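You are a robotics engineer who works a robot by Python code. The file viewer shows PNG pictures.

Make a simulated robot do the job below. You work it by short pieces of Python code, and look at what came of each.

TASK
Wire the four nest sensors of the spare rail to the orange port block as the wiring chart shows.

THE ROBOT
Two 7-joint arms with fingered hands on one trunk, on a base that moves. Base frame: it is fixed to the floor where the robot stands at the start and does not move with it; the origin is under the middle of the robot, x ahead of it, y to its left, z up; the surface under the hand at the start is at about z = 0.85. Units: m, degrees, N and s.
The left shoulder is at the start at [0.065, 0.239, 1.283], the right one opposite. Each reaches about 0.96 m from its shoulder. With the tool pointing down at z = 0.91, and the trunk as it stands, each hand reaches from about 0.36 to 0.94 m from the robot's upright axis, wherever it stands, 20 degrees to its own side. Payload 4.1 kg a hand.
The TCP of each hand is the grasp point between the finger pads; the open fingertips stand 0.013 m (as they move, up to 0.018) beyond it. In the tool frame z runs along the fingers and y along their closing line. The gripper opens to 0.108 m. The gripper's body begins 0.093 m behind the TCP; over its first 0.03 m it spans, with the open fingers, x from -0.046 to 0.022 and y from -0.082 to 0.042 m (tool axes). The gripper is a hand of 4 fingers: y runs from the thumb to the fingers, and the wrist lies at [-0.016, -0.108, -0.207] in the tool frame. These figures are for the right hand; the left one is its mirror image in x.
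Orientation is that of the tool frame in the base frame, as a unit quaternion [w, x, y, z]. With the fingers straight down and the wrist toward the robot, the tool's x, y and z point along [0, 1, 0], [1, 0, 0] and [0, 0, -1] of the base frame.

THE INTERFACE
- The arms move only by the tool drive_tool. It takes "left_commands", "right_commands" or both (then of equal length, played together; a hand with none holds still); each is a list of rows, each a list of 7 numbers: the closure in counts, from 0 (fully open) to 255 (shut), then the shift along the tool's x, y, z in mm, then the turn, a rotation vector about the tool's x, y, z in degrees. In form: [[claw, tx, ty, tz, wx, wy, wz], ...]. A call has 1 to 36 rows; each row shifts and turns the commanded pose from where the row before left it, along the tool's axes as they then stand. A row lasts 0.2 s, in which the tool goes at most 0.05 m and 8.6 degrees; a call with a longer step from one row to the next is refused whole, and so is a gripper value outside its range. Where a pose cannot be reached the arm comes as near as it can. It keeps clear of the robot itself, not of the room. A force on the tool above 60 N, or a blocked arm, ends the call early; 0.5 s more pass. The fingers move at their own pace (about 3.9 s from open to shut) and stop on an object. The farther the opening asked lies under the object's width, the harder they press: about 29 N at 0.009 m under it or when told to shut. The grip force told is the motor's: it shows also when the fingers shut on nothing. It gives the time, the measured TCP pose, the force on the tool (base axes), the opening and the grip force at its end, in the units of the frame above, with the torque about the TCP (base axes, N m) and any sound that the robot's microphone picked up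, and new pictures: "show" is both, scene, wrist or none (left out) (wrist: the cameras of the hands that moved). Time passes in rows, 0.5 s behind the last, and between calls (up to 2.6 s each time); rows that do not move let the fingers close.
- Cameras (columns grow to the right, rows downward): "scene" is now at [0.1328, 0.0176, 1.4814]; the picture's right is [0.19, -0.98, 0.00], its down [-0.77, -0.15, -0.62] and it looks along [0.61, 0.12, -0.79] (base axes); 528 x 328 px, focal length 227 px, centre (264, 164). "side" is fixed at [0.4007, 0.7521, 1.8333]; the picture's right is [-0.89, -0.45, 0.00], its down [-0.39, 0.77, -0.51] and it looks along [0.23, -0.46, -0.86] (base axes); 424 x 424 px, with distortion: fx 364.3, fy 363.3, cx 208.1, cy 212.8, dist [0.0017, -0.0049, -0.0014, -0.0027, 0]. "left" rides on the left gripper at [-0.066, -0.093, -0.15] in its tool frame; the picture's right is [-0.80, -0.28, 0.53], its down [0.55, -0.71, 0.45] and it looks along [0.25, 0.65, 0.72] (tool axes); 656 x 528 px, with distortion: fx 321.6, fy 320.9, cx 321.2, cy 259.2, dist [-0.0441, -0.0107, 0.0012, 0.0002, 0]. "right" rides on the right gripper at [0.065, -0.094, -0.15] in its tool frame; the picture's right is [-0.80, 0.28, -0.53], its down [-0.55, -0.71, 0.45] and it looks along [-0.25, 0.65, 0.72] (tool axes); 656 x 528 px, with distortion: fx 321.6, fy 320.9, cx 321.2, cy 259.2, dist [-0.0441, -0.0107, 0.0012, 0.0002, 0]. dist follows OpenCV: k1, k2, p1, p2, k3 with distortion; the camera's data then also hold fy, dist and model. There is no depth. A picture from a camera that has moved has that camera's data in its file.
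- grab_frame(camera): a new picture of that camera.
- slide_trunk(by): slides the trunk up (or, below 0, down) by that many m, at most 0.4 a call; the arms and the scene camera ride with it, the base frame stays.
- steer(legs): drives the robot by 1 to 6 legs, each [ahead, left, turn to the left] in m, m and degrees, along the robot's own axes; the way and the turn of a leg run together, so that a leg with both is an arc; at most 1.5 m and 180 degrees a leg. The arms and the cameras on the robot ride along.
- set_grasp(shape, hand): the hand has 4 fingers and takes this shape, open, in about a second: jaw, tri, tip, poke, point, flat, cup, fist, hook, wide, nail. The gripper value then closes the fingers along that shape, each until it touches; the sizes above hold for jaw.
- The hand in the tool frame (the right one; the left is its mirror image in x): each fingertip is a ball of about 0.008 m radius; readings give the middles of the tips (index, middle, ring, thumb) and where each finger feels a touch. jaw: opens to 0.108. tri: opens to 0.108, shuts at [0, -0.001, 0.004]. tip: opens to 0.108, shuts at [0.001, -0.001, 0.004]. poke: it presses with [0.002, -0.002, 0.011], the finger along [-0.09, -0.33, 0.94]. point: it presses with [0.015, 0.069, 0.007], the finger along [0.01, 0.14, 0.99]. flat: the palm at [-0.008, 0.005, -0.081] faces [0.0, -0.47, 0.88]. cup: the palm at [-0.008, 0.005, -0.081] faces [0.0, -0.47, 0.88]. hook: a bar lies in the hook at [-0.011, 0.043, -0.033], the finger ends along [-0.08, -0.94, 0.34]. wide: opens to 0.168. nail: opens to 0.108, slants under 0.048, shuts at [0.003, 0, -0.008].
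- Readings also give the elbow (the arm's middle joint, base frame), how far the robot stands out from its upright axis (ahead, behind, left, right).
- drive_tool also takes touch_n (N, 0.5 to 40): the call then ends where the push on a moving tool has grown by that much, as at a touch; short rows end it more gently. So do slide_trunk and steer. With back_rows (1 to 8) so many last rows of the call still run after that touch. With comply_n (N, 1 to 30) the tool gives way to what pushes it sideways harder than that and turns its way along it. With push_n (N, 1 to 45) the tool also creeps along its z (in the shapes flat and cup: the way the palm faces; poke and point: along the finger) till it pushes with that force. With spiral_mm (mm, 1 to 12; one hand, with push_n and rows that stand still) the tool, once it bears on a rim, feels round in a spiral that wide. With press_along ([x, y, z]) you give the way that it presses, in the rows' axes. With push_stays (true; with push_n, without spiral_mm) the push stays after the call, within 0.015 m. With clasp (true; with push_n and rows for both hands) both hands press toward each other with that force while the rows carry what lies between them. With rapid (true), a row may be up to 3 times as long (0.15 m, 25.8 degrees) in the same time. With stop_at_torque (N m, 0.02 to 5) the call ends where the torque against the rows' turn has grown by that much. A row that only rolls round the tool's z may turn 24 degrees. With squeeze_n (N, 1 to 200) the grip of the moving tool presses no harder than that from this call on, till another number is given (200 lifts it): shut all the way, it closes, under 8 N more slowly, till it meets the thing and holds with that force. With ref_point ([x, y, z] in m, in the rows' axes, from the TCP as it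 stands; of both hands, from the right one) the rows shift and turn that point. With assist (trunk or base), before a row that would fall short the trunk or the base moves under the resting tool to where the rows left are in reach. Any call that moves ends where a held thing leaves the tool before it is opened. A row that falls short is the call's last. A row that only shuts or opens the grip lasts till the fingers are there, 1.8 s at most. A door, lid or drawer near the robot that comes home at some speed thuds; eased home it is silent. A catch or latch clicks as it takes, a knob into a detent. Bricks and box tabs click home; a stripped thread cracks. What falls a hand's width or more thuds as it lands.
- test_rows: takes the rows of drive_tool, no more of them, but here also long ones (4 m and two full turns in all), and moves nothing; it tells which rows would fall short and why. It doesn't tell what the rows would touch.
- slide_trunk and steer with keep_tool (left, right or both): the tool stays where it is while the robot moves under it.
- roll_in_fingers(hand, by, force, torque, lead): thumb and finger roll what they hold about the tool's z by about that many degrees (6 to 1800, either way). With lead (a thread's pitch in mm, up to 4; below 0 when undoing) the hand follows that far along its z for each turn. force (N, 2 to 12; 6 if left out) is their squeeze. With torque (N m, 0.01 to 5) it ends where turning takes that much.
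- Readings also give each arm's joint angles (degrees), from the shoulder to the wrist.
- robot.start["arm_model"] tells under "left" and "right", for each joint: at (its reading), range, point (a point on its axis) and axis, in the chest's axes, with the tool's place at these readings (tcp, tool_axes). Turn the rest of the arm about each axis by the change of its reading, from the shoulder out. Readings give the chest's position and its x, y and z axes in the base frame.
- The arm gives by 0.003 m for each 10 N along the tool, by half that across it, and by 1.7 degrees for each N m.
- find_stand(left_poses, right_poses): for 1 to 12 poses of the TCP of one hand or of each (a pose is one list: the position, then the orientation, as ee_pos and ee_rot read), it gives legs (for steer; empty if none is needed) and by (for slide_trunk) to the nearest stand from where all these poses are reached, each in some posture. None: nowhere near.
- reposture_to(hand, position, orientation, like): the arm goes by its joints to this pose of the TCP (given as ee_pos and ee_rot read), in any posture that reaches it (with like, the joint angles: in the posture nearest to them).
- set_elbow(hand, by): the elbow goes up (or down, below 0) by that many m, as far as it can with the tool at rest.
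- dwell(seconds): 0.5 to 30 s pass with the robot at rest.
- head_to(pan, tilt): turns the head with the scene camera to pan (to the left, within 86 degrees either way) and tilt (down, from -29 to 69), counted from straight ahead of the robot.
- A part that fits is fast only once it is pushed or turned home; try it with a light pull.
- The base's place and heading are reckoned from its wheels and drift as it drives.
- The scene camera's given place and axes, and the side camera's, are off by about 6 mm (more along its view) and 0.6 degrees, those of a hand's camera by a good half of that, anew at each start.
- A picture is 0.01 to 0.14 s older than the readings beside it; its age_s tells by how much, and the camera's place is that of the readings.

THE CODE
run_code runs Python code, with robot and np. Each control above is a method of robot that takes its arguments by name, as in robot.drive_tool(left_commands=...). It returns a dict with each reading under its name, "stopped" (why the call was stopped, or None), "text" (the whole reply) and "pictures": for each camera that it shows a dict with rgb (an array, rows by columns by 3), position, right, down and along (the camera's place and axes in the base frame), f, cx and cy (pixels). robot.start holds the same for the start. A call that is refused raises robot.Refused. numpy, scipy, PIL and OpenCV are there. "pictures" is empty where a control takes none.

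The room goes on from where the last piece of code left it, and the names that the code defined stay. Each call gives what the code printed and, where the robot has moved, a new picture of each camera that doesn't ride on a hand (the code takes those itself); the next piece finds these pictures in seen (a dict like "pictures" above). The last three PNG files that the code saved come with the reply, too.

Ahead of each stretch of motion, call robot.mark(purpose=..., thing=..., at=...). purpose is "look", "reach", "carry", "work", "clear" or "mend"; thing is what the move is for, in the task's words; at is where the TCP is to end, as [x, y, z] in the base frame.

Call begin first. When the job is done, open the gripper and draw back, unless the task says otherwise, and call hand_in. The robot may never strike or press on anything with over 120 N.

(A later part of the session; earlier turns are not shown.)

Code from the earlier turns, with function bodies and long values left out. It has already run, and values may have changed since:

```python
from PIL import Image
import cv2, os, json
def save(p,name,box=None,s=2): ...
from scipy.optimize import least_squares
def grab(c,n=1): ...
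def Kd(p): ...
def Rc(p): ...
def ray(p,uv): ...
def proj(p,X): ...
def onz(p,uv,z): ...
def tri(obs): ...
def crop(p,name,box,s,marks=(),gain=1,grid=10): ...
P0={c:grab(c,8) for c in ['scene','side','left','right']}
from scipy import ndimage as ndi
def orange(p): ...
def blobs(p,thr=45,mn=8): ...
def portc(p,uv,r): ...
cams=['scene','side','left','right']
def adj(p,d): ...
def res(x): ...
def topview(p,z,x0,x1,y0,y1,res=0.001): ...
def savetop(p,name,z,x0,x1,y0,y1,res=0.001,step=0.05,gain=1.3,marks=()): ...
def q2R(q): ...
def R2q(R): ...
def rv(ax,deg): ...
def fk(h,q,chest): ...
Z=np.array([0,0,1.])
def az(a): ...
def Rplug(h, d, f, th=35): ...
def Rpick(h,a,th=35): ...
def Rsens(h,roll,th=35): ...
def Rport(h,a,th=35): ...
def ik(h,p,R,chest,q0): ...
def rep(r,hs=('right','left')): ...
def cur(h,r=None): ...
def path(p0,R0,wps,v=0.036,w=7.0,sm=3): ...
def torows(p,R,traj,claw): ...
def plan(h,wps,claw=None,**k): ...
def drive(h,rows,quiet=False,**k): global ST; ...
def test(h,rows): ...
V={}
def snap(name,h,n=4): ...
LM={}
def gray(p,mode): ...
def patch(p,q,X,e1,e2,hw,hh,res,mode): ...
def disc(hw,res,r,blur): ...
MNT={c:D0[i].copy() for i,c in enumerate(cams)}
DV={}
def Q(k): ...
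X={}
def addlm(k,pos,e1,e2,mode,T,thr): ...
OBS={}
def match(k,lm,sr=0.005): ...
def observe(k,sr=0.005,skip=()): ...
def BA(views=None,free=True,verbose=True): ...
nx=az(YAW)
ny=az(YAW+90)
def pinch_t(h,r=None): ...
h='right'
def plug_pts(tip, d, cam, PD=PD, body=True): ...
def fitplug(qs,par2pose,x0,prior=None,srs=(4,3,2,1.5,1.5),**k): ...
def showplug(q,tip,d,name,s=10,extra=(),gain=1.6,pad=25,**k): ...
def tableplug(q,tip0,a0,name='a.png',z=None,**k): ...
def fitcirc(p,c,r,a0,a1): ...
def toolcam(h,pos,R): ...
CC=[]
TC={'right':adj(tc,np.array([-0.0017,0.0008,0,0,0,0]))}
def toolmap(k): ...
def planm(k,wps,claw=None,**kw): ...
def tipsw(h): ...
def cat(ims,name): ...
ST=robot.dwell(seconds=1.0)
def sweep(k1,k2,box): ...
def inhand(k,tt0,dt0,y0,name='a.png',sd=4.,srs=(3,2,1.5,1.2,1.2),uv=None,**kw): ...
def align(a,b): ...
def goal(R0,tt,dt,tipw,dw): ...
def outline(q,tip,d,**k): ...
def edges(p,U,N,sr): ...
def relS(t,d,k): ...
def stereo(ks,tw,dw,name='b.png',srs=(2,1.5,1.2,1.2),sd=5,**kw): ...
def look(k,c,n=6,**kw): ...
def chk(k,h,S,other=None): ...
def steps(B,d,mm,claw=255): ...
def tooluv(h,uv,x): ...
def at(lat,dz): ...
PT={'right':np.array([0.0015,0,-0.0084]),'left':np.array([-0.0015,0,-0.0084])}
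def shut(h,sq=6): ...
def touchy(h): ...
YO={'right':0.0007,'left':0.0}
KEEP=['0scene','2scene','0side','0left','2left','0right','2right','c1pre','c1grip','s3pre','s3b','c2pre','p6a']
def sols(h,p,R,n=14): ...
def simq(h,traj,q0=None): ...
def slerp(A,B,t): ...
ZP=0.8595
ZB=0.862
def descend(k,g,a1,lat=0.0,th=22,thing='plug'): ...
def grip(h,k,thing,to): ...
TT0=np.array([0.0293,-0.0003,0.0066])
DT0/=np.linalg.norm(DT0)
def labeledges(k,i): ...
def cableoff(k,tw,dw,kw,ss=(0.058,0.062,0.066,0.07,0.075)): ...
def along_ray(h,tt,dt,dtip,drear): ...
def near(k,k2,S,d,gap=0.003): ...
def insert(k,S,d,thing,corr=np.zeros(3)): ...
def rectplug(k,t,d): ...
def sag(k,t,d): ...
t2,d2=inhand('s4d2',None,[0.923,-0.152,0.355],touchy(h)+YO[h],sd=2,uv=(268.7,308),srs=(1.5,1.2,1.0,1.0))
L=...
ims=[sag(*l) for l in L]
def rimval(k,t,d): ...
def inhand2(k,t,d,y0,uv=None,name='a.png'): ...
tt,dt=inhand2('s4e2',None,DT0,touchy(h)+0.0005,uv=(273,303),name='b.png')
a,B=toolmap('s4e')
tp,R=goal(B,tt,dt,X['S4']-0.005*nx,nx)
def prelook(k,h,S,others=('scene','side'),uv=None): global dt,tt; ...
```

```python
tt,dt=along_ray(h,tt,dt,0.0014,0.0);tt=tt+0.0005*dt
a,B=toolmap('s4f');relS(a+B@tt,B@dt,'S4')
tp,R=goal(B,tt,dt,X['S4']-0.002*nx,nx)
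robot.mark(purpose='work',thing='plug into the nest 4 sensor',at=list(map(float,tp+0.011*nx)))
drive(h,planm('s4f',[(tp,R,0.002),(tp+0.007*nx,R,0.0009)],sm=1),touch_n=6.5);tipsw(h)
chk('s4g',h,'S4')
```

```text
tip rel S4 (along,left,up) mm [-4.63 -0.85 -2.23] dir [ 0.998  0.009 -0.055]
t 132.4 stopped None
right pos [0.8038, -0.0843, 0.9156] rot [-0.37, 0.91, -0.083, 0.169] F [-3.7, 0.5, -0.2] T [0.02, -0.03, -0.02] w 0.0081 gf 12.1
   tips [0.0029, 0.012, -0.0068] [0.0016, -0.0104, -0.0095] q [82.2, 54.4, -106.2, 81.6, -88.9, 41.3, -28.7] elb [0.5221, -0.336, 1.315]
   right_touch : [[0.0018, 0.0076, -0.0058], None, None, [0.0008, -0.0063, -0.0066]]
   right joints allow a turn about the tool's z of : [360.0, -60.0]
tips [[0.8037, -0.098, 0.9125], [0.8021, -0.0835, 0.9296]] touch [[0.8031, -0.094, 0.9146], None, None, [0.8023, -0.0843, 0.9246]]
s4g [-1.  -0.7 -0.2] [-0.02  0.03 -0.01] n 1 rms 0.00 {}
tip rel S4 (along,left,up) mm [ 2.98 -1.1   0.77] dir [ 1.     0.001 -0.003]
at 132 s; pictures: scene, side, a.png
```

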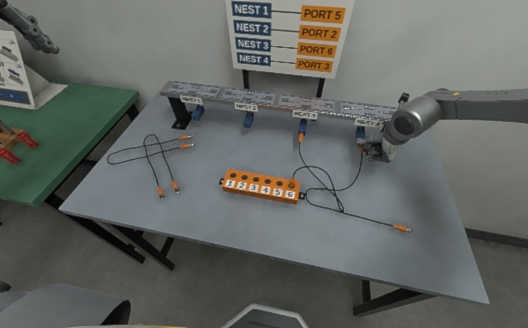

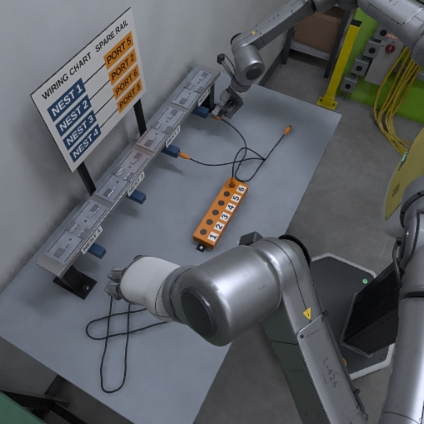

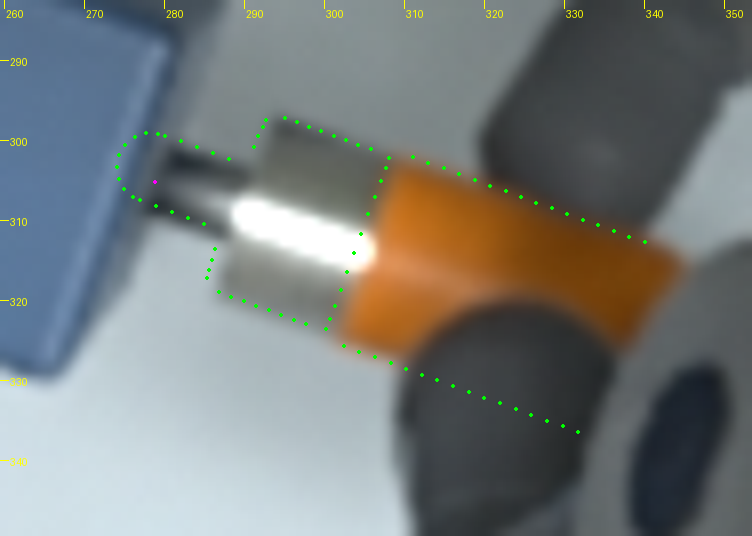

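```python
def home(k,d,lat=np.zeros(3),dist=0.0095,sq=15):
    h=V[k]['h'];a,B=toolmap(k);F0=-(np.array(ST[h+'_force'])@d)
    r=drive(h,planm(k,[(a+lat+0.001*d,B,0.0009),(a+lat+dist*d,B,0.0009)],sm=1),touch_n=float(max(4,14.5-F0)),squeeze_n=sq);tipsw(h)
    if 'heard' not in r: print('no snap');return False
    Fa=-(np.array(r[h+'_force'])@d);back=(Fa+3)*0.34
    drive(h,steps(B,d,[-back*.35,-back*.35,-back*.2,-back*.1,0,0,0]));return True
print(home('s4g',nx,0.0004*ny-0.0002*Z))
chk('s4h',h,'S4')
```

```text
t 135.3 stopped None
right pos [0.8107, -0.0835, 0.916] rot [-0.369, 0.91, -0.082, 0.171] F [-9.8, 0.1, 0.8] T [0.0, -0.05, -0.06] w 0.0074 gf 15.5
   tips [0.0032, 0.0115, -0.0084] [0.0016, -0.0104, -0.0095] q [81.9, 53.8, -105.7, 79.9, -88.3, 41.4, -29.9] elb [0.5246, -0.3323, 1.3098]
   right_touch : [[0.0018, 0.0068, -0.0066], None, None, [0.0023, -0.0058, -0.0059]]
   right joints allow a turn about the tool's z of : [360.0, -60.0]
   heard : snap
tips [[0.8103, -0.098, 0.9144], [0.8089, -0.0826, 0.93]] touch [[0.8098, -0.0931, 0.9161], None, None, [0.8108, -0.0838, 0.9246]]
t 137.2 stopped None
right pos [0.8099, -0.0826, 0.9155] rot [-0.369, 0.91, -0.082, 0.172] F [-1.1, -1.5, -0.9] T [0.01, 0.0, -0.04] w 0.0067 gf 14.6
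   tips [0.0031, 0.0129, -0.0066] [0.0016, -0.0104, -0.0095] q [82.1, 54.0, -105.8, 80.5, -88.7, 41.3, -29.2] elb [0.5224, -0.3308, 1.3118]
   left_mean force : [-0.12, -0.05, 0.12]
   right_mean force : [-1.35, -1.28, -0.62]
   right_touch : [[0.0028, 0.0071, -0.0065], None, None, [0.0009, -0.0058, -0.006]]
   right joints allow a turn about the tool's z of : [360.0, -60.0]
True
s4h [-0.1  0.3  0.6] [-0.01 -0.01  0.05] n 2 rms 0.03 {}
tip rel S4 (along,left,up) mm [ 9.91 -0.46  0.22] dir [ 1.    -0.     0.003]
at 137 s; pictures: scene, side, a.png
```

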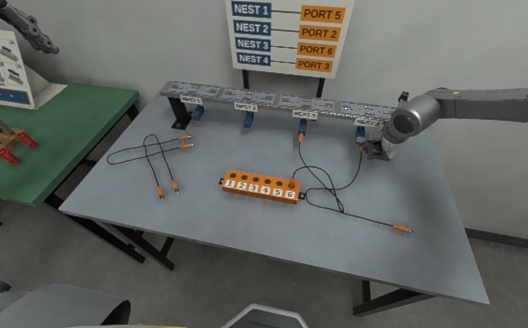

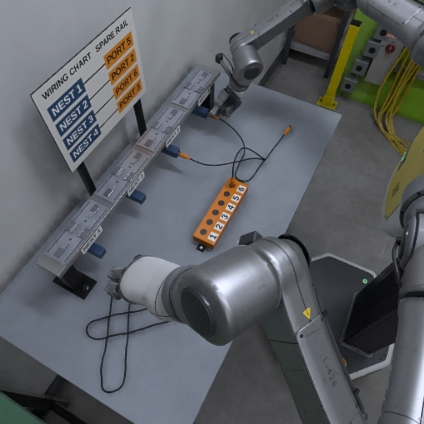

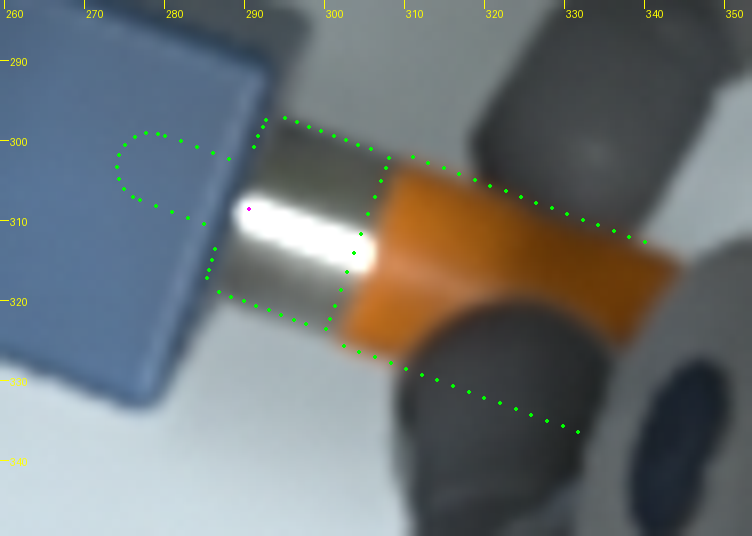

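```python
a,B=toolmap('s4h')
drive(h,steps(B,nx,[-1.2,-1.0,0,0,0]));chk('s4i',h,'S4')
if np.array(ST['right_mean force'])@nx>1:
    a,B=toolmap('s4i')
    gD2=np.array([0.5683,-0.2015,ZB]);R=Rpick(h,-96.5,22);tp=gD2-R@PT[h]+0.035*Z
    wps=[(a-0.025*B[:,2],slerp(B,R,0.03),0.013),(np.array([0.74,-0.14,0.97]),slerp(B,R,0.35)),(tp+np.array([0.02,0,0.035]),slerp(B,R,0.92)),(tp,R,0.025)]
    rows=planm('s4i',wps,claw=[203,203,196],v=0.035,w=8);t=test(h,rows)
    if 'every row' in t:
        robot.mark(purpose='clear',thing='plug in the nest 4 sensor',at=list(map(float,wps[0][0])))
        drive(h,[[203,0,0,0,0,0,0]],quiet=True);print(ST['right_width'],ST['stopped'])
        robot.mark(purpose='reach',thing='other plug of the nest 4 cable',at=list(map(float,tp)))
        drive(h,rows)
look('sc3','scene',8);look('l3','left',12)
savetop(Q('l3'),'b.png',0.856,0.5,0.86,0.44,0.82,res=0.0003)
```

```text
t 138.7 stopped None
right pos [0.8094, -0.0825, 0.9157] rot [-0.369, 0.91, -0.082, 0.172] F [3.0, -1.3, -0.9] T [-0.02, 0.01, 0.0] w 0.0068 gf 15.1
   tips [0.0031, 0.0129, -0.0066] [0.0016, -0.0104, -0.0095] q [82.1, 54.2, -105.9, 80.9, -89.0, 41.3, -28.9] elb [0.5254, -0.3343, 1.3116]
   left_mean force : [0.0, 0.06, -0.11]
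   right_mean force : [3.34, -1.24, -0.89]
   right_touch : [[0.0032, 0.0072, -0.0059], None, None, [0.0007, -0.0058, -0.0055]]
   right joints allow a turn about the tool's z of : [360.0, -60.0]
s4i [-0.1 -0.4 -0.4] [-0.01  0.    0.04] n 2 rms 0.03 {}
tip rel S4 (along,left,up) mm [ 9.57 -0.39  0.2 ] dir [ 1.    -0.001  0.005]
18 rows: every row is in reach
right fingertips at the last pose, as now bent (base frame): [[0.555, -0.201, 0.893], [0.572, -0.171, 0.941], [0.577, -0.151, 0.942], [0.578, -0.202, 0.895]]
0.0232 None
t 144.2 stopped None
right pos [0.5667, -0.2021, 0.8862] rot [-0.144, -0.657, 0.73, -0.125] F [0.3, -0.1, -0.2] T [0.03, -0.03, 0.02] w 0.0245 gf 0.1
   tips [0.0021, 0.0192, -0.008] [-0.0002, -0.0215, -0.0095] q [83.6, 49.8, -121.5, 84.8, -61.6, 81.4, 50.0] elb [0.5369, -0.3127, 1.3026]
   right joints allow a turn about the tool's z of : [100.0, -240.0]
sc3 [-0.1  0.2  0.3] [0.03 0.   0.01] n 11 rms 0.06 {}
l3 [-0.1  0.5 -1. ] [-0.04 -0.11  0.02] n 10 rms 0.06 {}
at 144 s; pictures: scene, side, a.png, b.png
```

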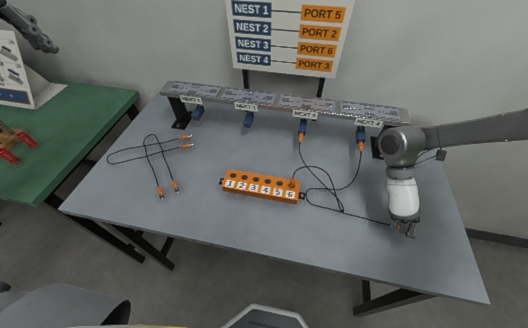

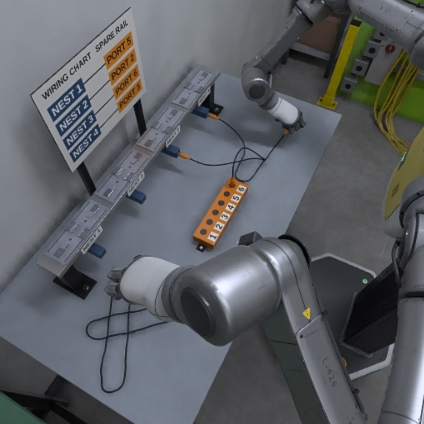

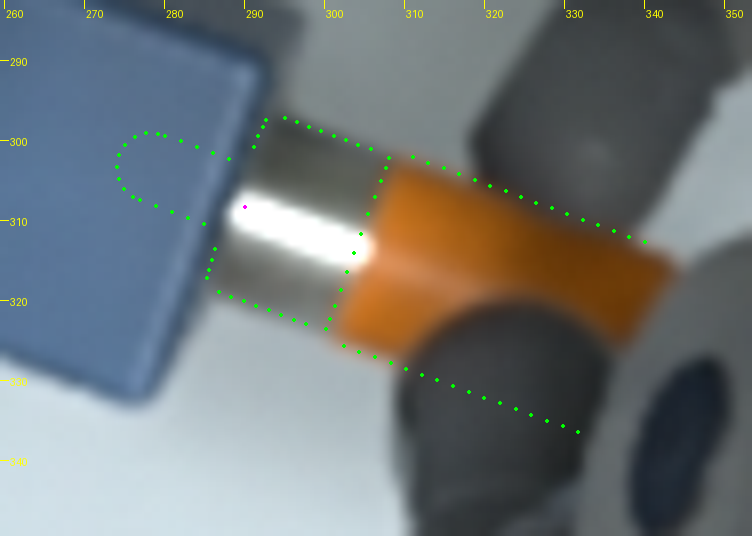

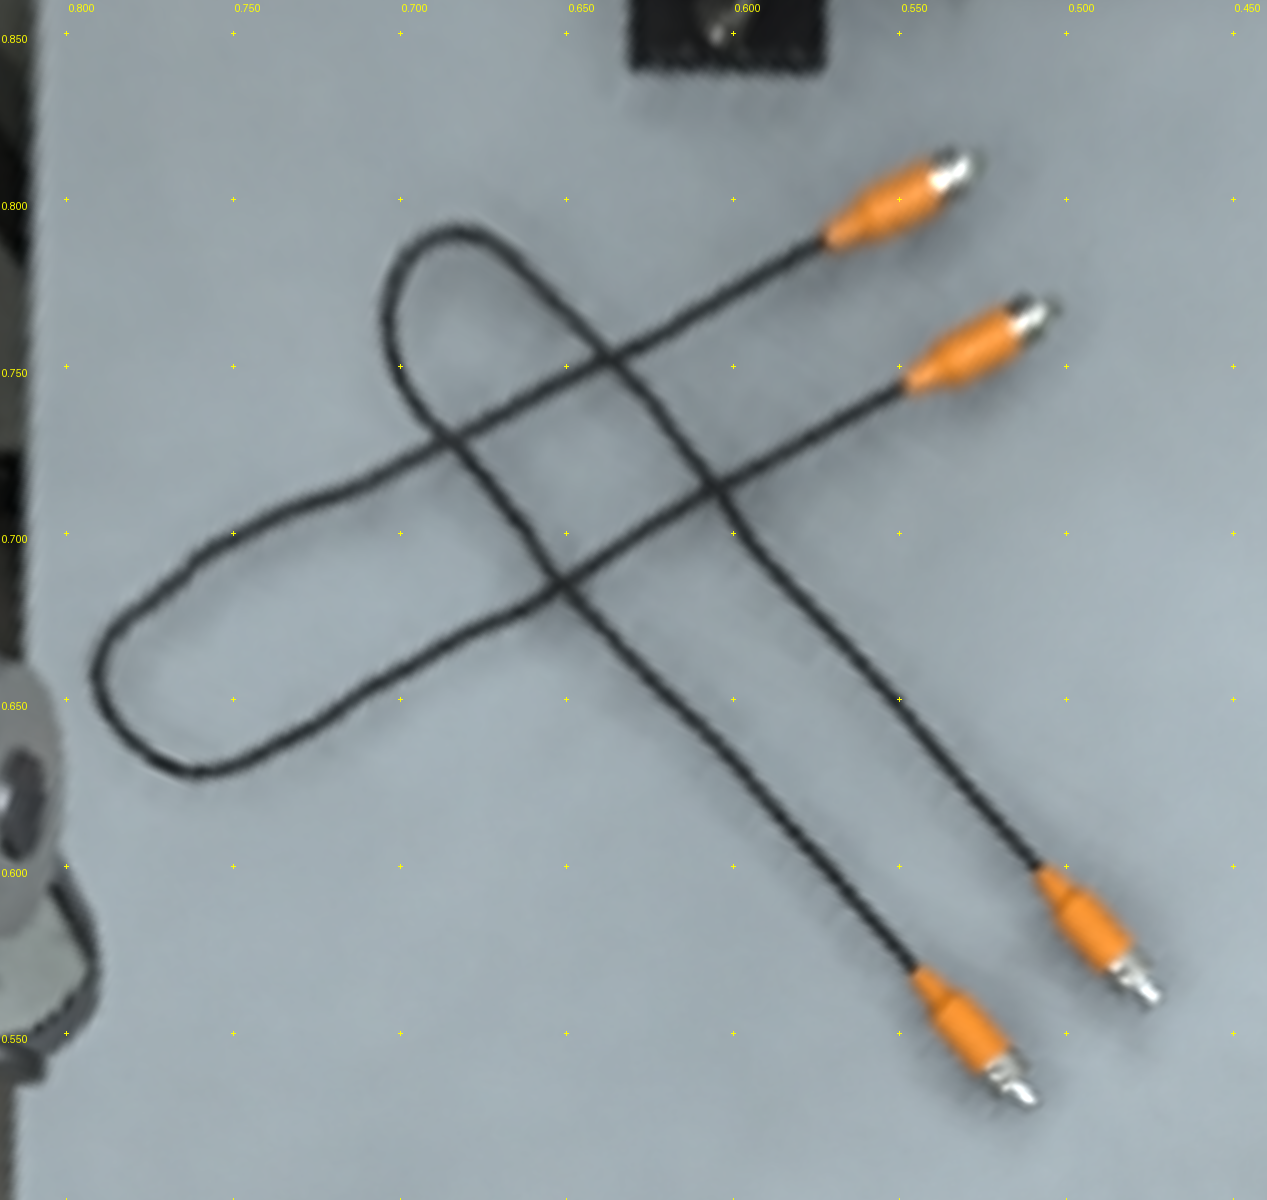

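```python
a,B=cur('right')
for aa in(35,25,10,-10):
    tp,R=goal(Rport('right',aa,22),TT0,DT0,X['P3']+0.03*Z,-Z)
    wps=[(np.array([0.55,-0.15,0.96]),slerp(B,R,0.25)),(np.array([0.53,0.05,0.98]),slerp(B,R,0.7)),(np.array([0.56,0.2,0.96]),R),(tp,R),(tp-0.042*Z,R)]
    print(aa);test('right',plan('right',wps,v=0.035,w=8));simq('right',path(a,B,wps))
for nm,p_,R_ in [('B1',X['B1'],Rpick('left',-138,22)),('S2',X['S2']-0.02*nx,Rsens('left',45,22)),('P2',X['P2']+0.02*Z,Rport('left',-10,22)),('A2',X['A2'],Rpick('left',-62,22)),('S1',X['S1']-0.02*nx,Rsens('left',45,22)),('P5',X['P5']+0.02*Z,Rport('left',-25,22))]:
    print(nm);sols('left',p_,R_,10)
```

```text
35
21 rows: every row is in reach
right fingertips at the last pose, as now bent (base frame): [[0.626, 0.249, 0.904], [0.611, 0.209, 0.931], [0.611, 0.205, 0.95], [0.649, 0.215, 0.906]]
   q [  69.   31. -108.   92.  -87.  -23.   86.] elb,wr [[0.55, -0.23, 1.18], [0.55, 0.04, 0.99]] min elbow z 1.18
25
21 rows: every row is in reach
right fingertips at the last pose, as now bent (base frame): [[0.629, 0.252, 0.904], [0.607, 0.214, 0.93], [0.606, 0.21, 0.949], [0.646, 0.214, 0.906]]
   q [  41.   30.  -65.  103. -158.   18.  133.] elb,wr [[0.45, -0.27, 1.04], [0.52, 0.06, 0.99]] min elbow z 1.04
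10
22 rows: every row is in reach
right fingertips at the last pose, as now bent (base frame): [[0.633, 0.254, 0.905], [0.602, 0.224, 0.931], [0.601, 0.22, 0.95], [0.64, 0.213, 0.906]]
   q [  17.   14.  -43.  106. -163.   33.  110.] elb,wr [[0.32, -0.2, 0.93], [0.48, 0.1, 0.99]] min elbow z 0.92
-10
23 rows: right hand would fall short: row 15, 16, 17, 18, 19, 20 (row 15: joint 5 at its end (1 is at the shoulder); short by 0.008 m and 2.0 degrees; another posture of the arm reaches the last pose; with assist the robot looks for a place from which the rows are in reach)
right fingertips at the last pose, as now bent (base frame): [[0.641, 0.255, 0.905], [0.601, 0.237, 0.931], [0.598, 0.234, 0.95], [0.633, 0.214, 0.906]]
   q [ -15.  -23.  -22.  102. -164.   29.   61.] elb,wr [[0.13, 0.03, 0.94], [0.44, 0.15, 0.99]] min elbow z 0.94
B1
    [5, 59, -12, 104, 95, -69, -27] margin 39 elb [0.24 0.68 1.09] wr [0.58 0.64 1.05]
    [22, 78, -45, 104, 116, -45, -34] margin 39 elb [0.29 0.71 1.21] wr [0.58 0.64 1.05]
    [35, 81, -78, 87, -31, 40, 107] margin 56 elb [0.31 0.71 1.24] wr [0.58 0.64 1.05]
    [89, 67, -143, 88, -156, -37, -102] margin 3 elb [0.46 0.62 1.36] wr [0.58 0.64 1.05]
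S2
    [72, 55, -89, 78, -95, 49, -36] margin 58 elb [0.51 0.58 1.27] wr [0.73 0.37 1.13]
    [95, 50, -131, 101, 69, -25, -172] margin 0 elb [0.54 0.52 1.37] wr [0.73 0.37 1.13]
    [33, 4, 1, 91, 10, -104, 115] margin 10 elb [0.42 0.35 0.98] wr [0.73 0.37 1.13]
    [43, -17, 51, 94, 156, 101, -113] margin 5 elb [0.44 0.23 1.02] wr [0.73 0.37 1.13]
    [42, 41, -32, 79, -127, 81, -49] margin 34 elb [0.45 0.56 1.1 ] wr [0.73 0.37 1.13]
    [56, 51, -60, 78, -110, 65, -40] margin 50 elb [0.48 0.58 1.19] wr [0.73 0.37 1.13]
P2
    [7, 55, -52, 116, -24, -5, -12] margin 28 elb [0.24 0.65 1.05] wr [0.48 0.41 1.  ]
    [-5, 32, -15, 108, -97, 35, 46] margin 36 elb [0.17 0.55 0.95] wr [0.48 0.41 1.  ]
    [59, 67, -103, 130, 129, 37, -138] margin 14 elb [0.43 0.65 1.24] wr [0.48 0.41 1.  ]
    [9, 55, -48, 110, -64, 2, 30] margin 34 elb [0.25 0.65 1.05] wr [0.48 0.41 1.  ]
A2
    [71, -9, 106, 91, -24, -73, -46] margin 13 elb [0.54 0.25 1.14] wr [0.61 0.56 1.05]
    [13, 53, -28, 101, 27, -51, 74] margin 43 elb [0.28 0.65 1.06] wr [0.61 0.56 1.05]
    [80, -5, 138, 100, 160, 69, 102] margin 3 elb [0.55 0.26 1.18] wr [0.61 0.56 1.05]
    [37, 74, -75, 99, 15, -32, 117] margin 44 elb [0.34 0.69 1.2 ] wr [0.61 0.56 1.05]
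    [13, 19, 9, 99, 19, -71, 34] margin 42 elb [0.3  0.48 0.94] wr [0.61 0.56 1.05]
S1
    [30, 35, -5, 84, 41, -93, 115] margin 21 elb [0.4  0.55 1.04] wr [0.73 0.57 1.13]
    [43, 61, -44, 65, -101, 64, -70] margin 50 elb [0.41 0.65 1.18] wr [0.73 0.57 1.13]
    [39, 11, 28, 78, 6, -103, 87] margin 12 elb [0.46 0.41 1.02] wr [0.73 0.57 1.13]
    [71, -2, 90, 68, -47, -85, 51] margin 20 elb [0.55 0.29 1.15] wr [0.73 0.57 1.13]
    [35, 55, -34, 88, 62, -75, 130] margin 40 elb [0.39 0.63 1.12] wr [0.73 0.57 1.13]
    [56, 67, -73, 65, -84, 51, -70] margin 63 elb [0.43 0.65 1.24] wr [0.73 0.57 1.13]
    [58, -3, 84, 85, 145, 96, -139] margin 18 elb [0.51 0.31 1.08] wr [0.73 0.57 1.13]
P5
    [19, 46, -52, 104, -77, 14, 40] margin 39 elb [0.32 0.6  1.03] wr [0.51 0.34 1.  ]
    [25, 50, -68, 110, -34, -1, 0] margin 34 elb [0.34 0.62 1.06] wr [0.51 0.34 1.  ]
    [53, 56, -94, 105, -99, -17, 86] margin 39 elb [0.45 0.61 1.17] wr [0.51 0.34 1.  ]
at 144 s; pictures: scene, side
```

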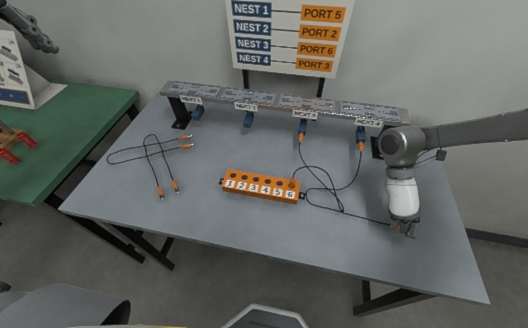

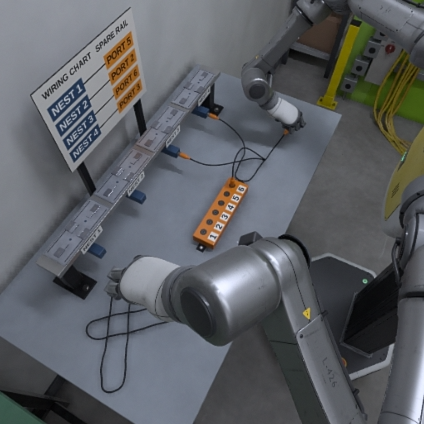

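```python
h='left'
pl=V['l3'];a,B=cur(h)
Rn=np.mean([Rc(V[k])@cur('left',V[k]['st'])[1] for k in ['l3','s3preL','s3bL','c2preL','s3cL']],0);pn=np.mean([(V[k]['position']-cur('left',V[k]['st'])[0])@cur('left',V[k]['st'])[1] for k in ['l3','s3preL','s3bL','c2preL','s3cL']],0)
tcl=adj(toolcam('left',pn,Rn),MNT['left']);TC['left']=tcl
print(pn,tcl['position'],TC['right']['position'],proj(tcl,[-0.0085,0.0606,0.0044]),proj(TC['right'],[0.009,0.0611,0.0042]),CC[2])
R=Rpick(h,-138,22);gB1=np.array([X['B1'][0],X['B1'][1],ZB])+0.002*az(-138);tp=gB1-R@PT[h]+0.035*Z+0.008*R[:,1]
robot.mark(purpose='reach',thing='plug of the upper left cable',at=list(map(float,tp)))
ST=robot.set_grasp(shape='nail',hand='left')
a,B=toolmap('l3');print(a-cur(h)[0])
wps=[(tp+np.array([0,0.015,0.07]),slerp(B,R,0.95)),(tp,R,0.025)]
rows=planm('l3',wps,claw=196);t=test(h,rows)
if 'every row' in t:
    drive(h,rows);tipsw(h)
    p=look('b1pre',h);crop(p,'b.png',(0,0,656,528),2,gain=1.4,grid=50,marks=proj(Q('b1pre'),[X['B1'],X['B2']]))
    cat([crop(p,None,(270,250,400,400),6,gain=1.6,marks=proj(tcl,np.array(ST['left_fingertips'])[[0,3]])),crop(pl,None,(280,210,340,270),8,gain=1.6,marks=[proj(tcl,[-0.0085,0.0606,0.0044])])],'a.png')
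```

```text
[-0.06561261 -0.09408838 -0.15087427] [-0.06280748 -0.09475863 -0.14756497] [ 0.06682061 -0.09286105 -0.14787809] [311.52231676 241.79874818] [332.79495636 247.14295448] [333.93719642 247.64132354  10.03249802]
[-1.13163803e-03 -5.75503894e-05  8.03072837e-04]
16 rows: every row is in reach
left fingertips at the last pose, as now bent (base frame): [[0.626, 0.441, 0.886], [0.603, 0.507, 0.929], [0.615, 0.523, 0.933], [0.55, 0.536, 0.886]]
t 149.4 stopped None
left pos [0.5859, 0.4874, 0.8902] rot [0.066, 0.916, 0.354, -0.175] F [-1.1, -0.4, 0.6] T [-0.01, -0.01, 0.01] w 0.0254 gf 0.0
   tips [-0.0014, 0.02, -0.0076] [0.0005, -0.0208, -0.0091] q [5.7, 61.5, -10.7, 108.8, 95.3, -69.1, -22.3] elb [0.2395, 0.684, 1.1035]
   left joints allow a turn about the tool's z of : [160.0, -170.0]
tips [[0.6005, 0.4736, 0.8977], [0.5748, 0.5053, 0.8985]] touch []
b1pre [-1.2 -0.8  0.3] [ 0.12 -0.2  -0.05] n 15 rms 0.96 {'P5': [0.5, 0.1], 'S1': [0.0, -5.2]}
at 149 s; pictures: scene, side, b.png, a.png
```

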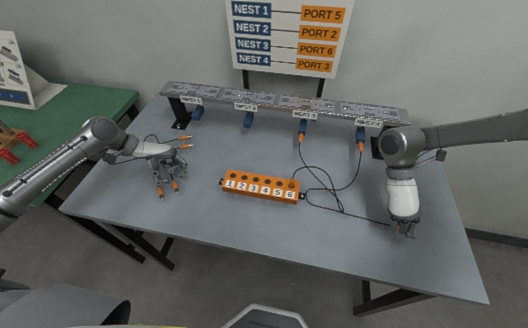

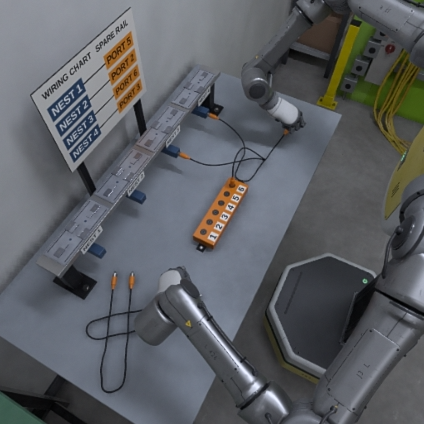

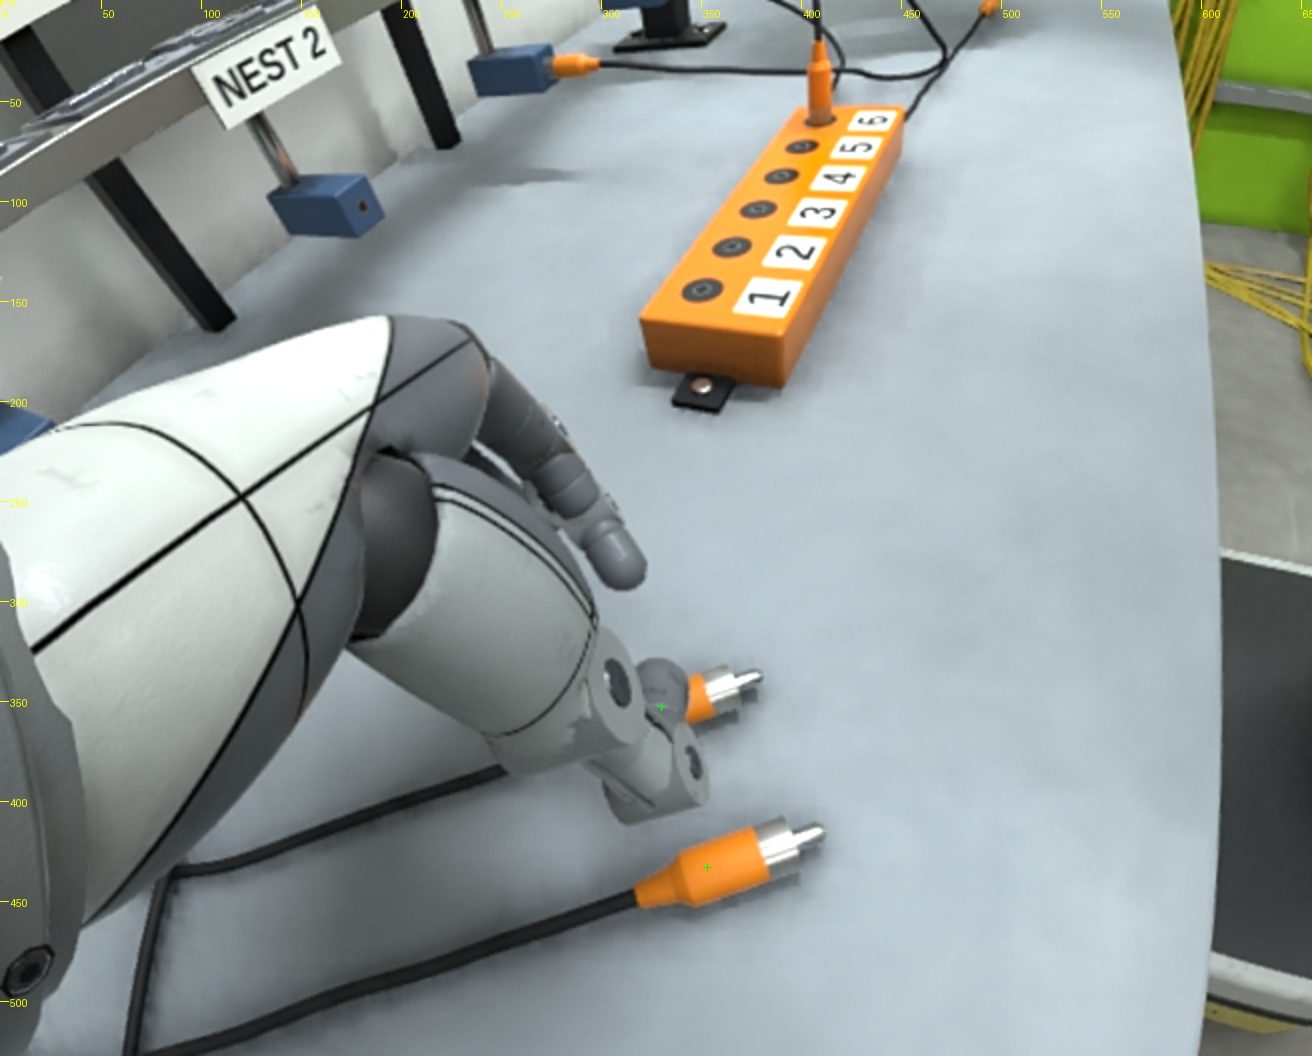

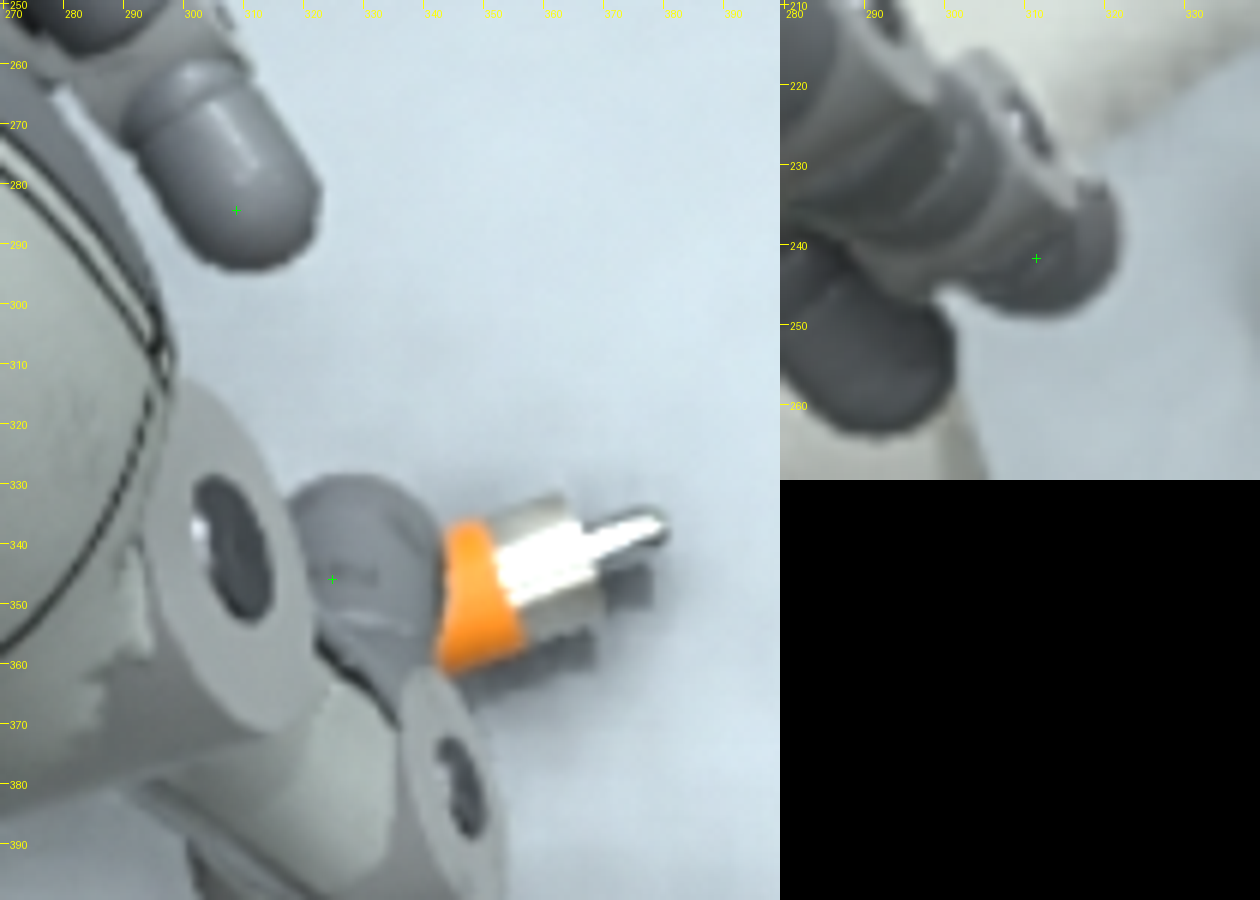

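```python
OBS['b1pre'].pop('S1',None);OBS['b1pre'].pop('P6',None)
uv=proj(Q('b1pre'),X['B2']);b=min(blobs(V['b1pre']),key=lambda b:np.hypot(b[0]-uv[0],b[1]-uv[1]));OBS['b1pre']['B2']=np.array(b[:2])
for k in('S3','S4','P6'): LM[k]['thr']=2
KEEP+=['b1pre','s4a']
BA(KEEP)
for k in ['P1','P6','S1','S3','S4','B2','LA2']: print(k,X[k].round(4))
for c in cams: print(c,(MNT[c][:3]*1000).round(1),np.degrees(MNT[c][3:]).round(2))
tcl=adj(toolcam('left',pn,Rn),MNT['left'])
M_=np.array([-1,1,1]);pr=V['c1nail'];pl=V['b1pre']
def sideview(p,cam,sg,x,y0=-0.085,y1=0.06,z0=-0.15,z1=0.01,res=0.0002):
    ys=np.arange(y0,y1,res);zs=np.arange(z0,z1,res);YY,ZZ=np.meshgrid(ys,zs)
    uv=proj(cam,np.c_[np.full(YY.size,sg*x),YY.ravel(),ZZ.ravel()]).reshape(len(zs),len(ys),2).astype(np.float32)
    return cv2.remap(gray(p,'l'),uv[...,0],uv[...,1],cv2.INTER_CUBIC)
feats=[((413.8,183.8),(236.8,168.3),0.018),((465.3,222.8),(186.8,202.3),0.022),((530.8,272.8),(120.8,248.3),0.019),((505.8,322.3),(149.8,301.3),0.018)]
def refine(uvr,uvl,x):
    Xr=tooluv('right',uvr,x).astype(float);o,v=ray(TC['right'],uvr);Xr=o+v*(x-o[0])/v[0]
    o,v=ray(tcl,uvl);Xl=o+v*(-x-o[0])/v[0];ey=np.array([0,1.,0]);ez=np.array([0,0,1.])
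    hp=lambda a:np.log(a+10)-ndi.gaussian_filter(np.log(a+10),8)
    T=hp(patch(pr,TC['right'],Xr,ey,ez,35,35,0.0001,'l'));I=hp(patch(pl,tcl,Xl,ey,ez,50,50,0.0001,'l'))
    m=cv2.matchTemplate(I,T,cv2.TM_CCOEFF_NORMED);j,i=np.unravel_index(m.argmax(),m.shape)
    return Xr*M_,proj(tcl,Xl+(i-15)*1e-4*ey+(j-15)*1e-4*ez),m.max()
cor=[refine(*f_) for f_ in feats];print([(c[0].round(3),c[1].round(1),round(float(c[2]),2)) for c in cor])
cl1=fitcirc(V['l3'],(311.5,239),10,-20,120);cl2=fitcirc(V['b1pre'],(310.5,282.5),12,-10,140);cl3=fitcirc(V['b1pre'],(327.5,345),16.5,235,330)
cr1=fitcirc(P0['right'],(333.5,247.5),10,60,200);cr2=fitcirc(V['d1pre'],(336,292),12,40,190);cr3=fitcirc(V['d1pre'],(320.5,354.5),16.5,210,305)
print(cl1,cl2,cl3,cr1,cr2,cr3)
def ballpt(c,ft):
    o,v=ray(TC['right'],c[:2]);return o+v*((np.array(ft)-o)@v)-ft
cor.append((np.array([-0.0085,0.0606,0.0044])+ballpt(cr1,[0.009,0.0611,0.0042])*M_,cl1[:2],0.5))
def f(x):
    q=adj(tcl,x);return np.r_[np.concatenate([(proj(q,c[0])-c[1])*c[2]/0.4 for c in cor]),np.degrees(x[3:])/0.12]
s=least_squares(f,np.zeros(6),x_scale=0.001);print(s.x[:3]*1000,np.degrees(s.x[3:]),s.fun.round(1))
TC['left']=adj(tcl,s.x);print(TC['left']['position'],proj(TC['left'],np.array(ST['left_fingertips'])[[0,3]]))
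print(toolmap('b1pre')[0]-cur(h)[0])
q=Q('b1pre');tip,a1=tableplug(q,onz(q,(381,336.5),ZP),-138,'a.png',srs=(2,1.5,1.2),body=False);tipB2,aB2=tableplug(q,onz(q,(412.5,415),ZP),-138,'b.png')
```

```text
0scene [-0.2 -0.2  0. ] [-0.03  0.02  0.01] n 19 rms 0.11 {}
2scene [0.2 0.3 0.1] [ 0.02  0.02 -0.05] n 20 rms 0.15 {}
0side [ 0.1 -0.2  0.3] [0.03 0.   0.01] n 20 rms 0.08 {}
0left [-0.4  0.1  0.4] [0.01 0.02 0.05] n 27 rms 0.12 {}
2left [0.5 1.2 0.1] [ 0.01 -0.02  0.05] n 17 rms 0.17 {'C2': [-0.6, -0.1]}
0right [-1.2 -0.1  0.3] [ 0.04 -0.05  0.04] n 16 rms 0.10 {}
2right [ 0.3  0.  -0.2] [-0.01 -0.01 -0.01] n 9 rms 0.18 {}
c1pre [ 0.  -0.9 -0.3] [-0.05  0.06 -0.02] n 8 rms 0.07 {}
c1grip [-0.  -0.5 -0.3] [-0.05  0.01  0.  ] n 6 rms 0.03 {}
s3pre [ 0.5  0.1 -0.3] [-0.07 -0.13 -0.04] n 8 rms 0.08 {}
s3b [ 0.4 -0.2  0.9] [ 0.   -0.04 -0.04] n 7 rms 0.06 {}
c2pre [ 0.4  0.3 -0.5] [ 0.02  0.03 -0.02] n 5 rms 0.01 {}
p6a [0.1 1.  0.2] [0.02 0.02 0.02] n 12 rms 0.07 {}
b1pre [-0.4 -0.3  0.3] [ 0.05 -0.12 -0.02] n 15 rms 0.13 {}
s4a [-0.9  0.2 -0.3] [ 0.    0.03 -0.  ] n 2 rms 0.01 {}
P1 [0.6398 0.3113 0.8838]
P6 [0.6356 0.1213 0.8838]
S1 [0.8422 0.5121 0.9215]
S3 [0.8335 0.1122 0.9215]
S4 [ 0.8291 -0.0877  0.9215]
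B2 [0.552  0.5329 0.8609]
LA2 [0.8505 0.3335 0.9954]
scene [0.4 1.2 1.4] [-0.05  0.31 -0.29]
side [ 1.3 -2.   2.8] [0.21 0.02 0.09]
left [-0.9  3.1  2.7] [ 0.14 -0.26  0.18]
right [-1.4 -0.2 -1.3] [-0.21 -0.17 -0.17]
[(array([-0.018,  0.032, -0.085]), array([235.1, 168.2]), 0.67), (array([-0.022, -0.023, -0.113]), array([185.6, 202.6]), 0.98), (array([-0.019, -0.045, -0.125]), array([120.2, 248.4]), 0.97), (array([-0.018, -0.053, -0.119]), array([146.8, 301.4]), 0.97)]
[311.58992317 238.92143527  10.55603377] [310.450256   282.37925897  12.78354231] [328.23544291 344.37378456  16.01228398] [333.99573798 247.61609706  10.26180858] [332.91623698 297.48623629   5.94661909] [-2118.03384382 10905.0462184  10844.62331141]
[-1.27731275  0.56971532  3.41717939] [ 0.23819895 -0.02091954  0.00827559] [-1.2  2.3  1.  -1.1 -0.6  0.3  0.1 -0.4  0.9  1.4  2.  -0.2  0.1]
[-0.06029711 -0.0920987  -0.1459453 ] [[311.26965981 283.13320225]
 [328.17583052 345.82441833]]
[-0.00302182 -0.00056946  0.0031658 ]
plug tip [0.5582 0.4738 0.8595] az -139.1 rms 0.22
plug tip [0.5274 0.5111 0.8595] az -139.8 rms 0.22
at 149 s; pictures: a.png, b.png
```

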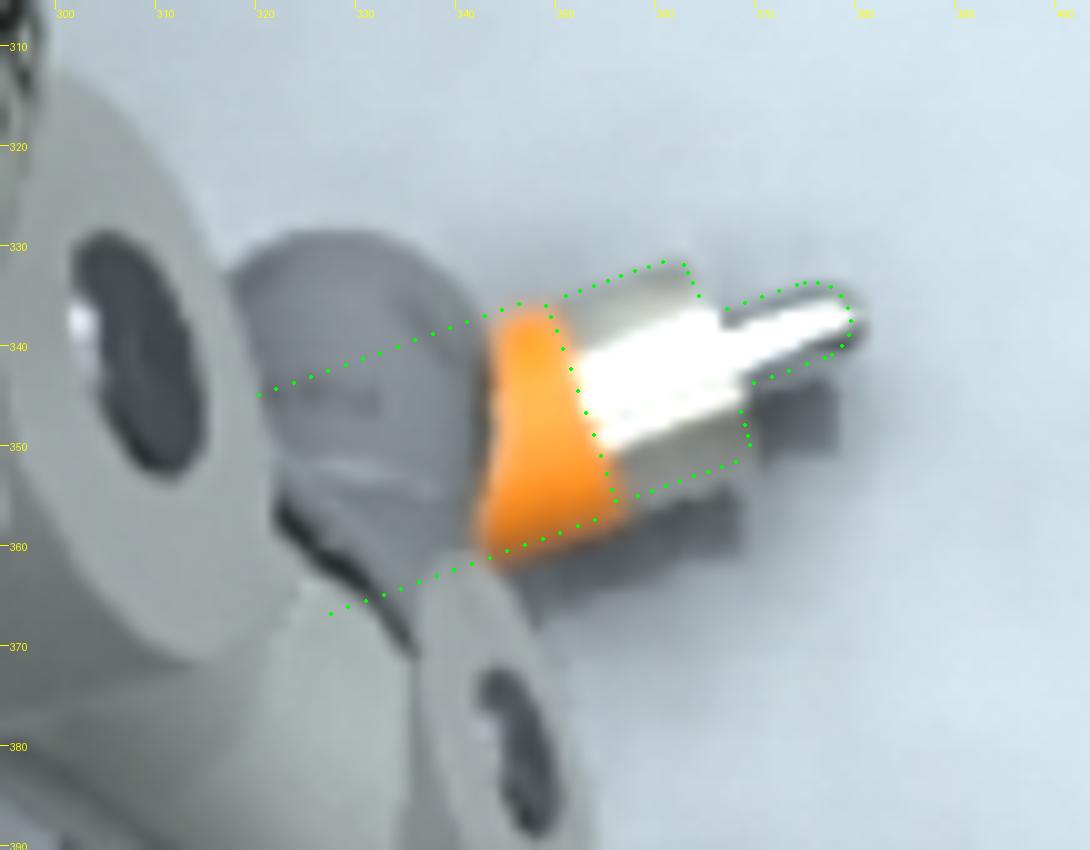

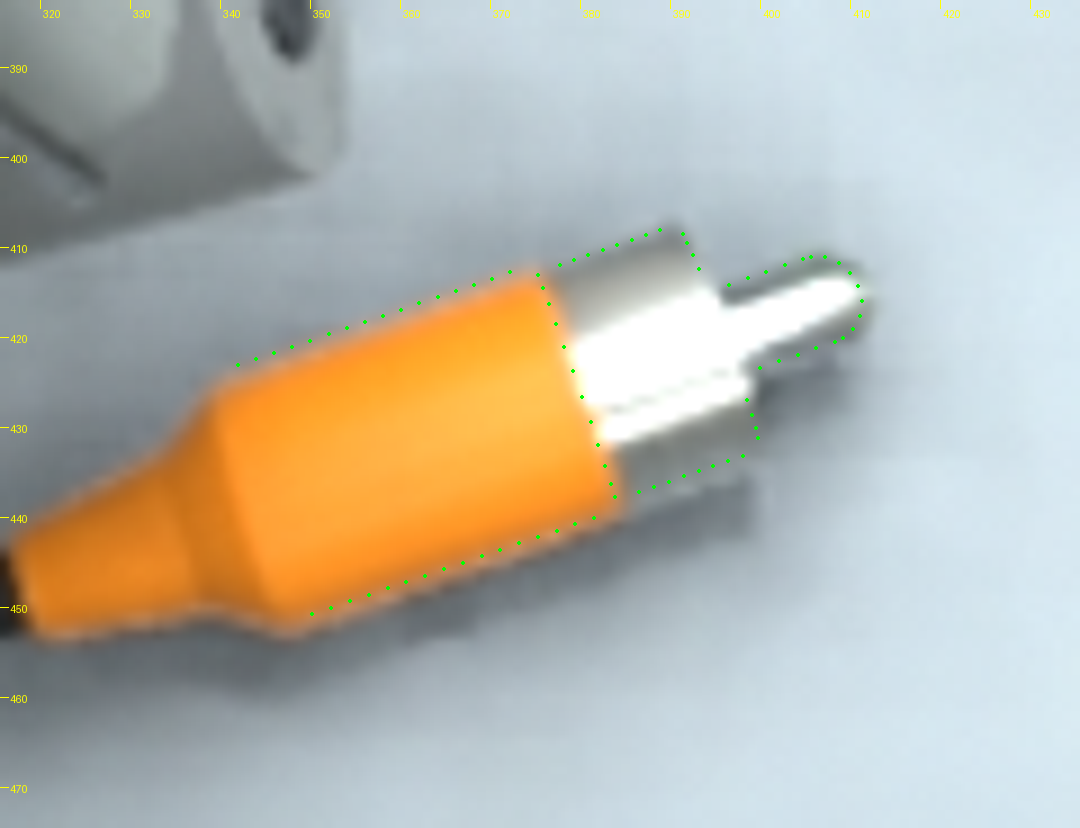

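```python
g=tip-0.0305*az(a1);R=Rpick(h,-136.5,22);y=R[:,1];c=np.array([g[0],g[1],ZB])-R@PT[h]
robot.mark(purpose='reach',thing='plug of the upper left cable',at=list(map(float,c+0.012*y)))
drive(h,planm('b1pre',[(c+0.0075*y+0.02*Z,R,0.005),(c+0.008*y+0.009*Z,R,0.005),(c+0.012*y+0.003*Z,R,0.003),(c+0.012*y-0.006*Z,R,0.001)],claw=196,sm=1),touch_n=3);tipsw(h)
p=look('b1down',h);crop(p,'a.png',(250,240,430,450),5,gain=1.6)
```

```text
t 153.0 stopped stopped in row 15 (left hand): the force on the tool changed by as much as was asked; the commanded pose now lies on the row's line, as far along as the tool got
left pos [0.5922, 0.4846, 0.8515] rot [0.068, 0.913, 0.361, -0.178] F [0.4, -0.1, 1.0] T [0.04, -0.01, 0.02] w 0.0254 gf 0.1
   tips [-0.0014, 0.02, -0.0076] [0.0005, -0.0208, -0.0091] q [6.3, 58.1, -13.5, 104.6, 92.7, -67.5, -24.8] elb [0.244, 0.6699, 1.0818]
   left_touch : [None, None, None, [0.0048, -0.0149, -0.0005]]
   left joints allow a turn about the tool's z of : [160.0, -170.0]
   stopped in row 15 (left hand) : the force on the tool changed by as much as was asked; the commanded pose now lies on the row's line, as far along as the tool got
tips [[0.607, 0.471, 0.859], [0.5808, 0.5024, 0.8598]] touch [None, None, None, [0.5854, 0.4987, 0.8502]]
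b1down [-0.2 -0.6 -1.1] [ 0.06 -0.25  0.  ] n 12 rms 0.11 {}
at 153 s; pictures: scene, side, a.png
```

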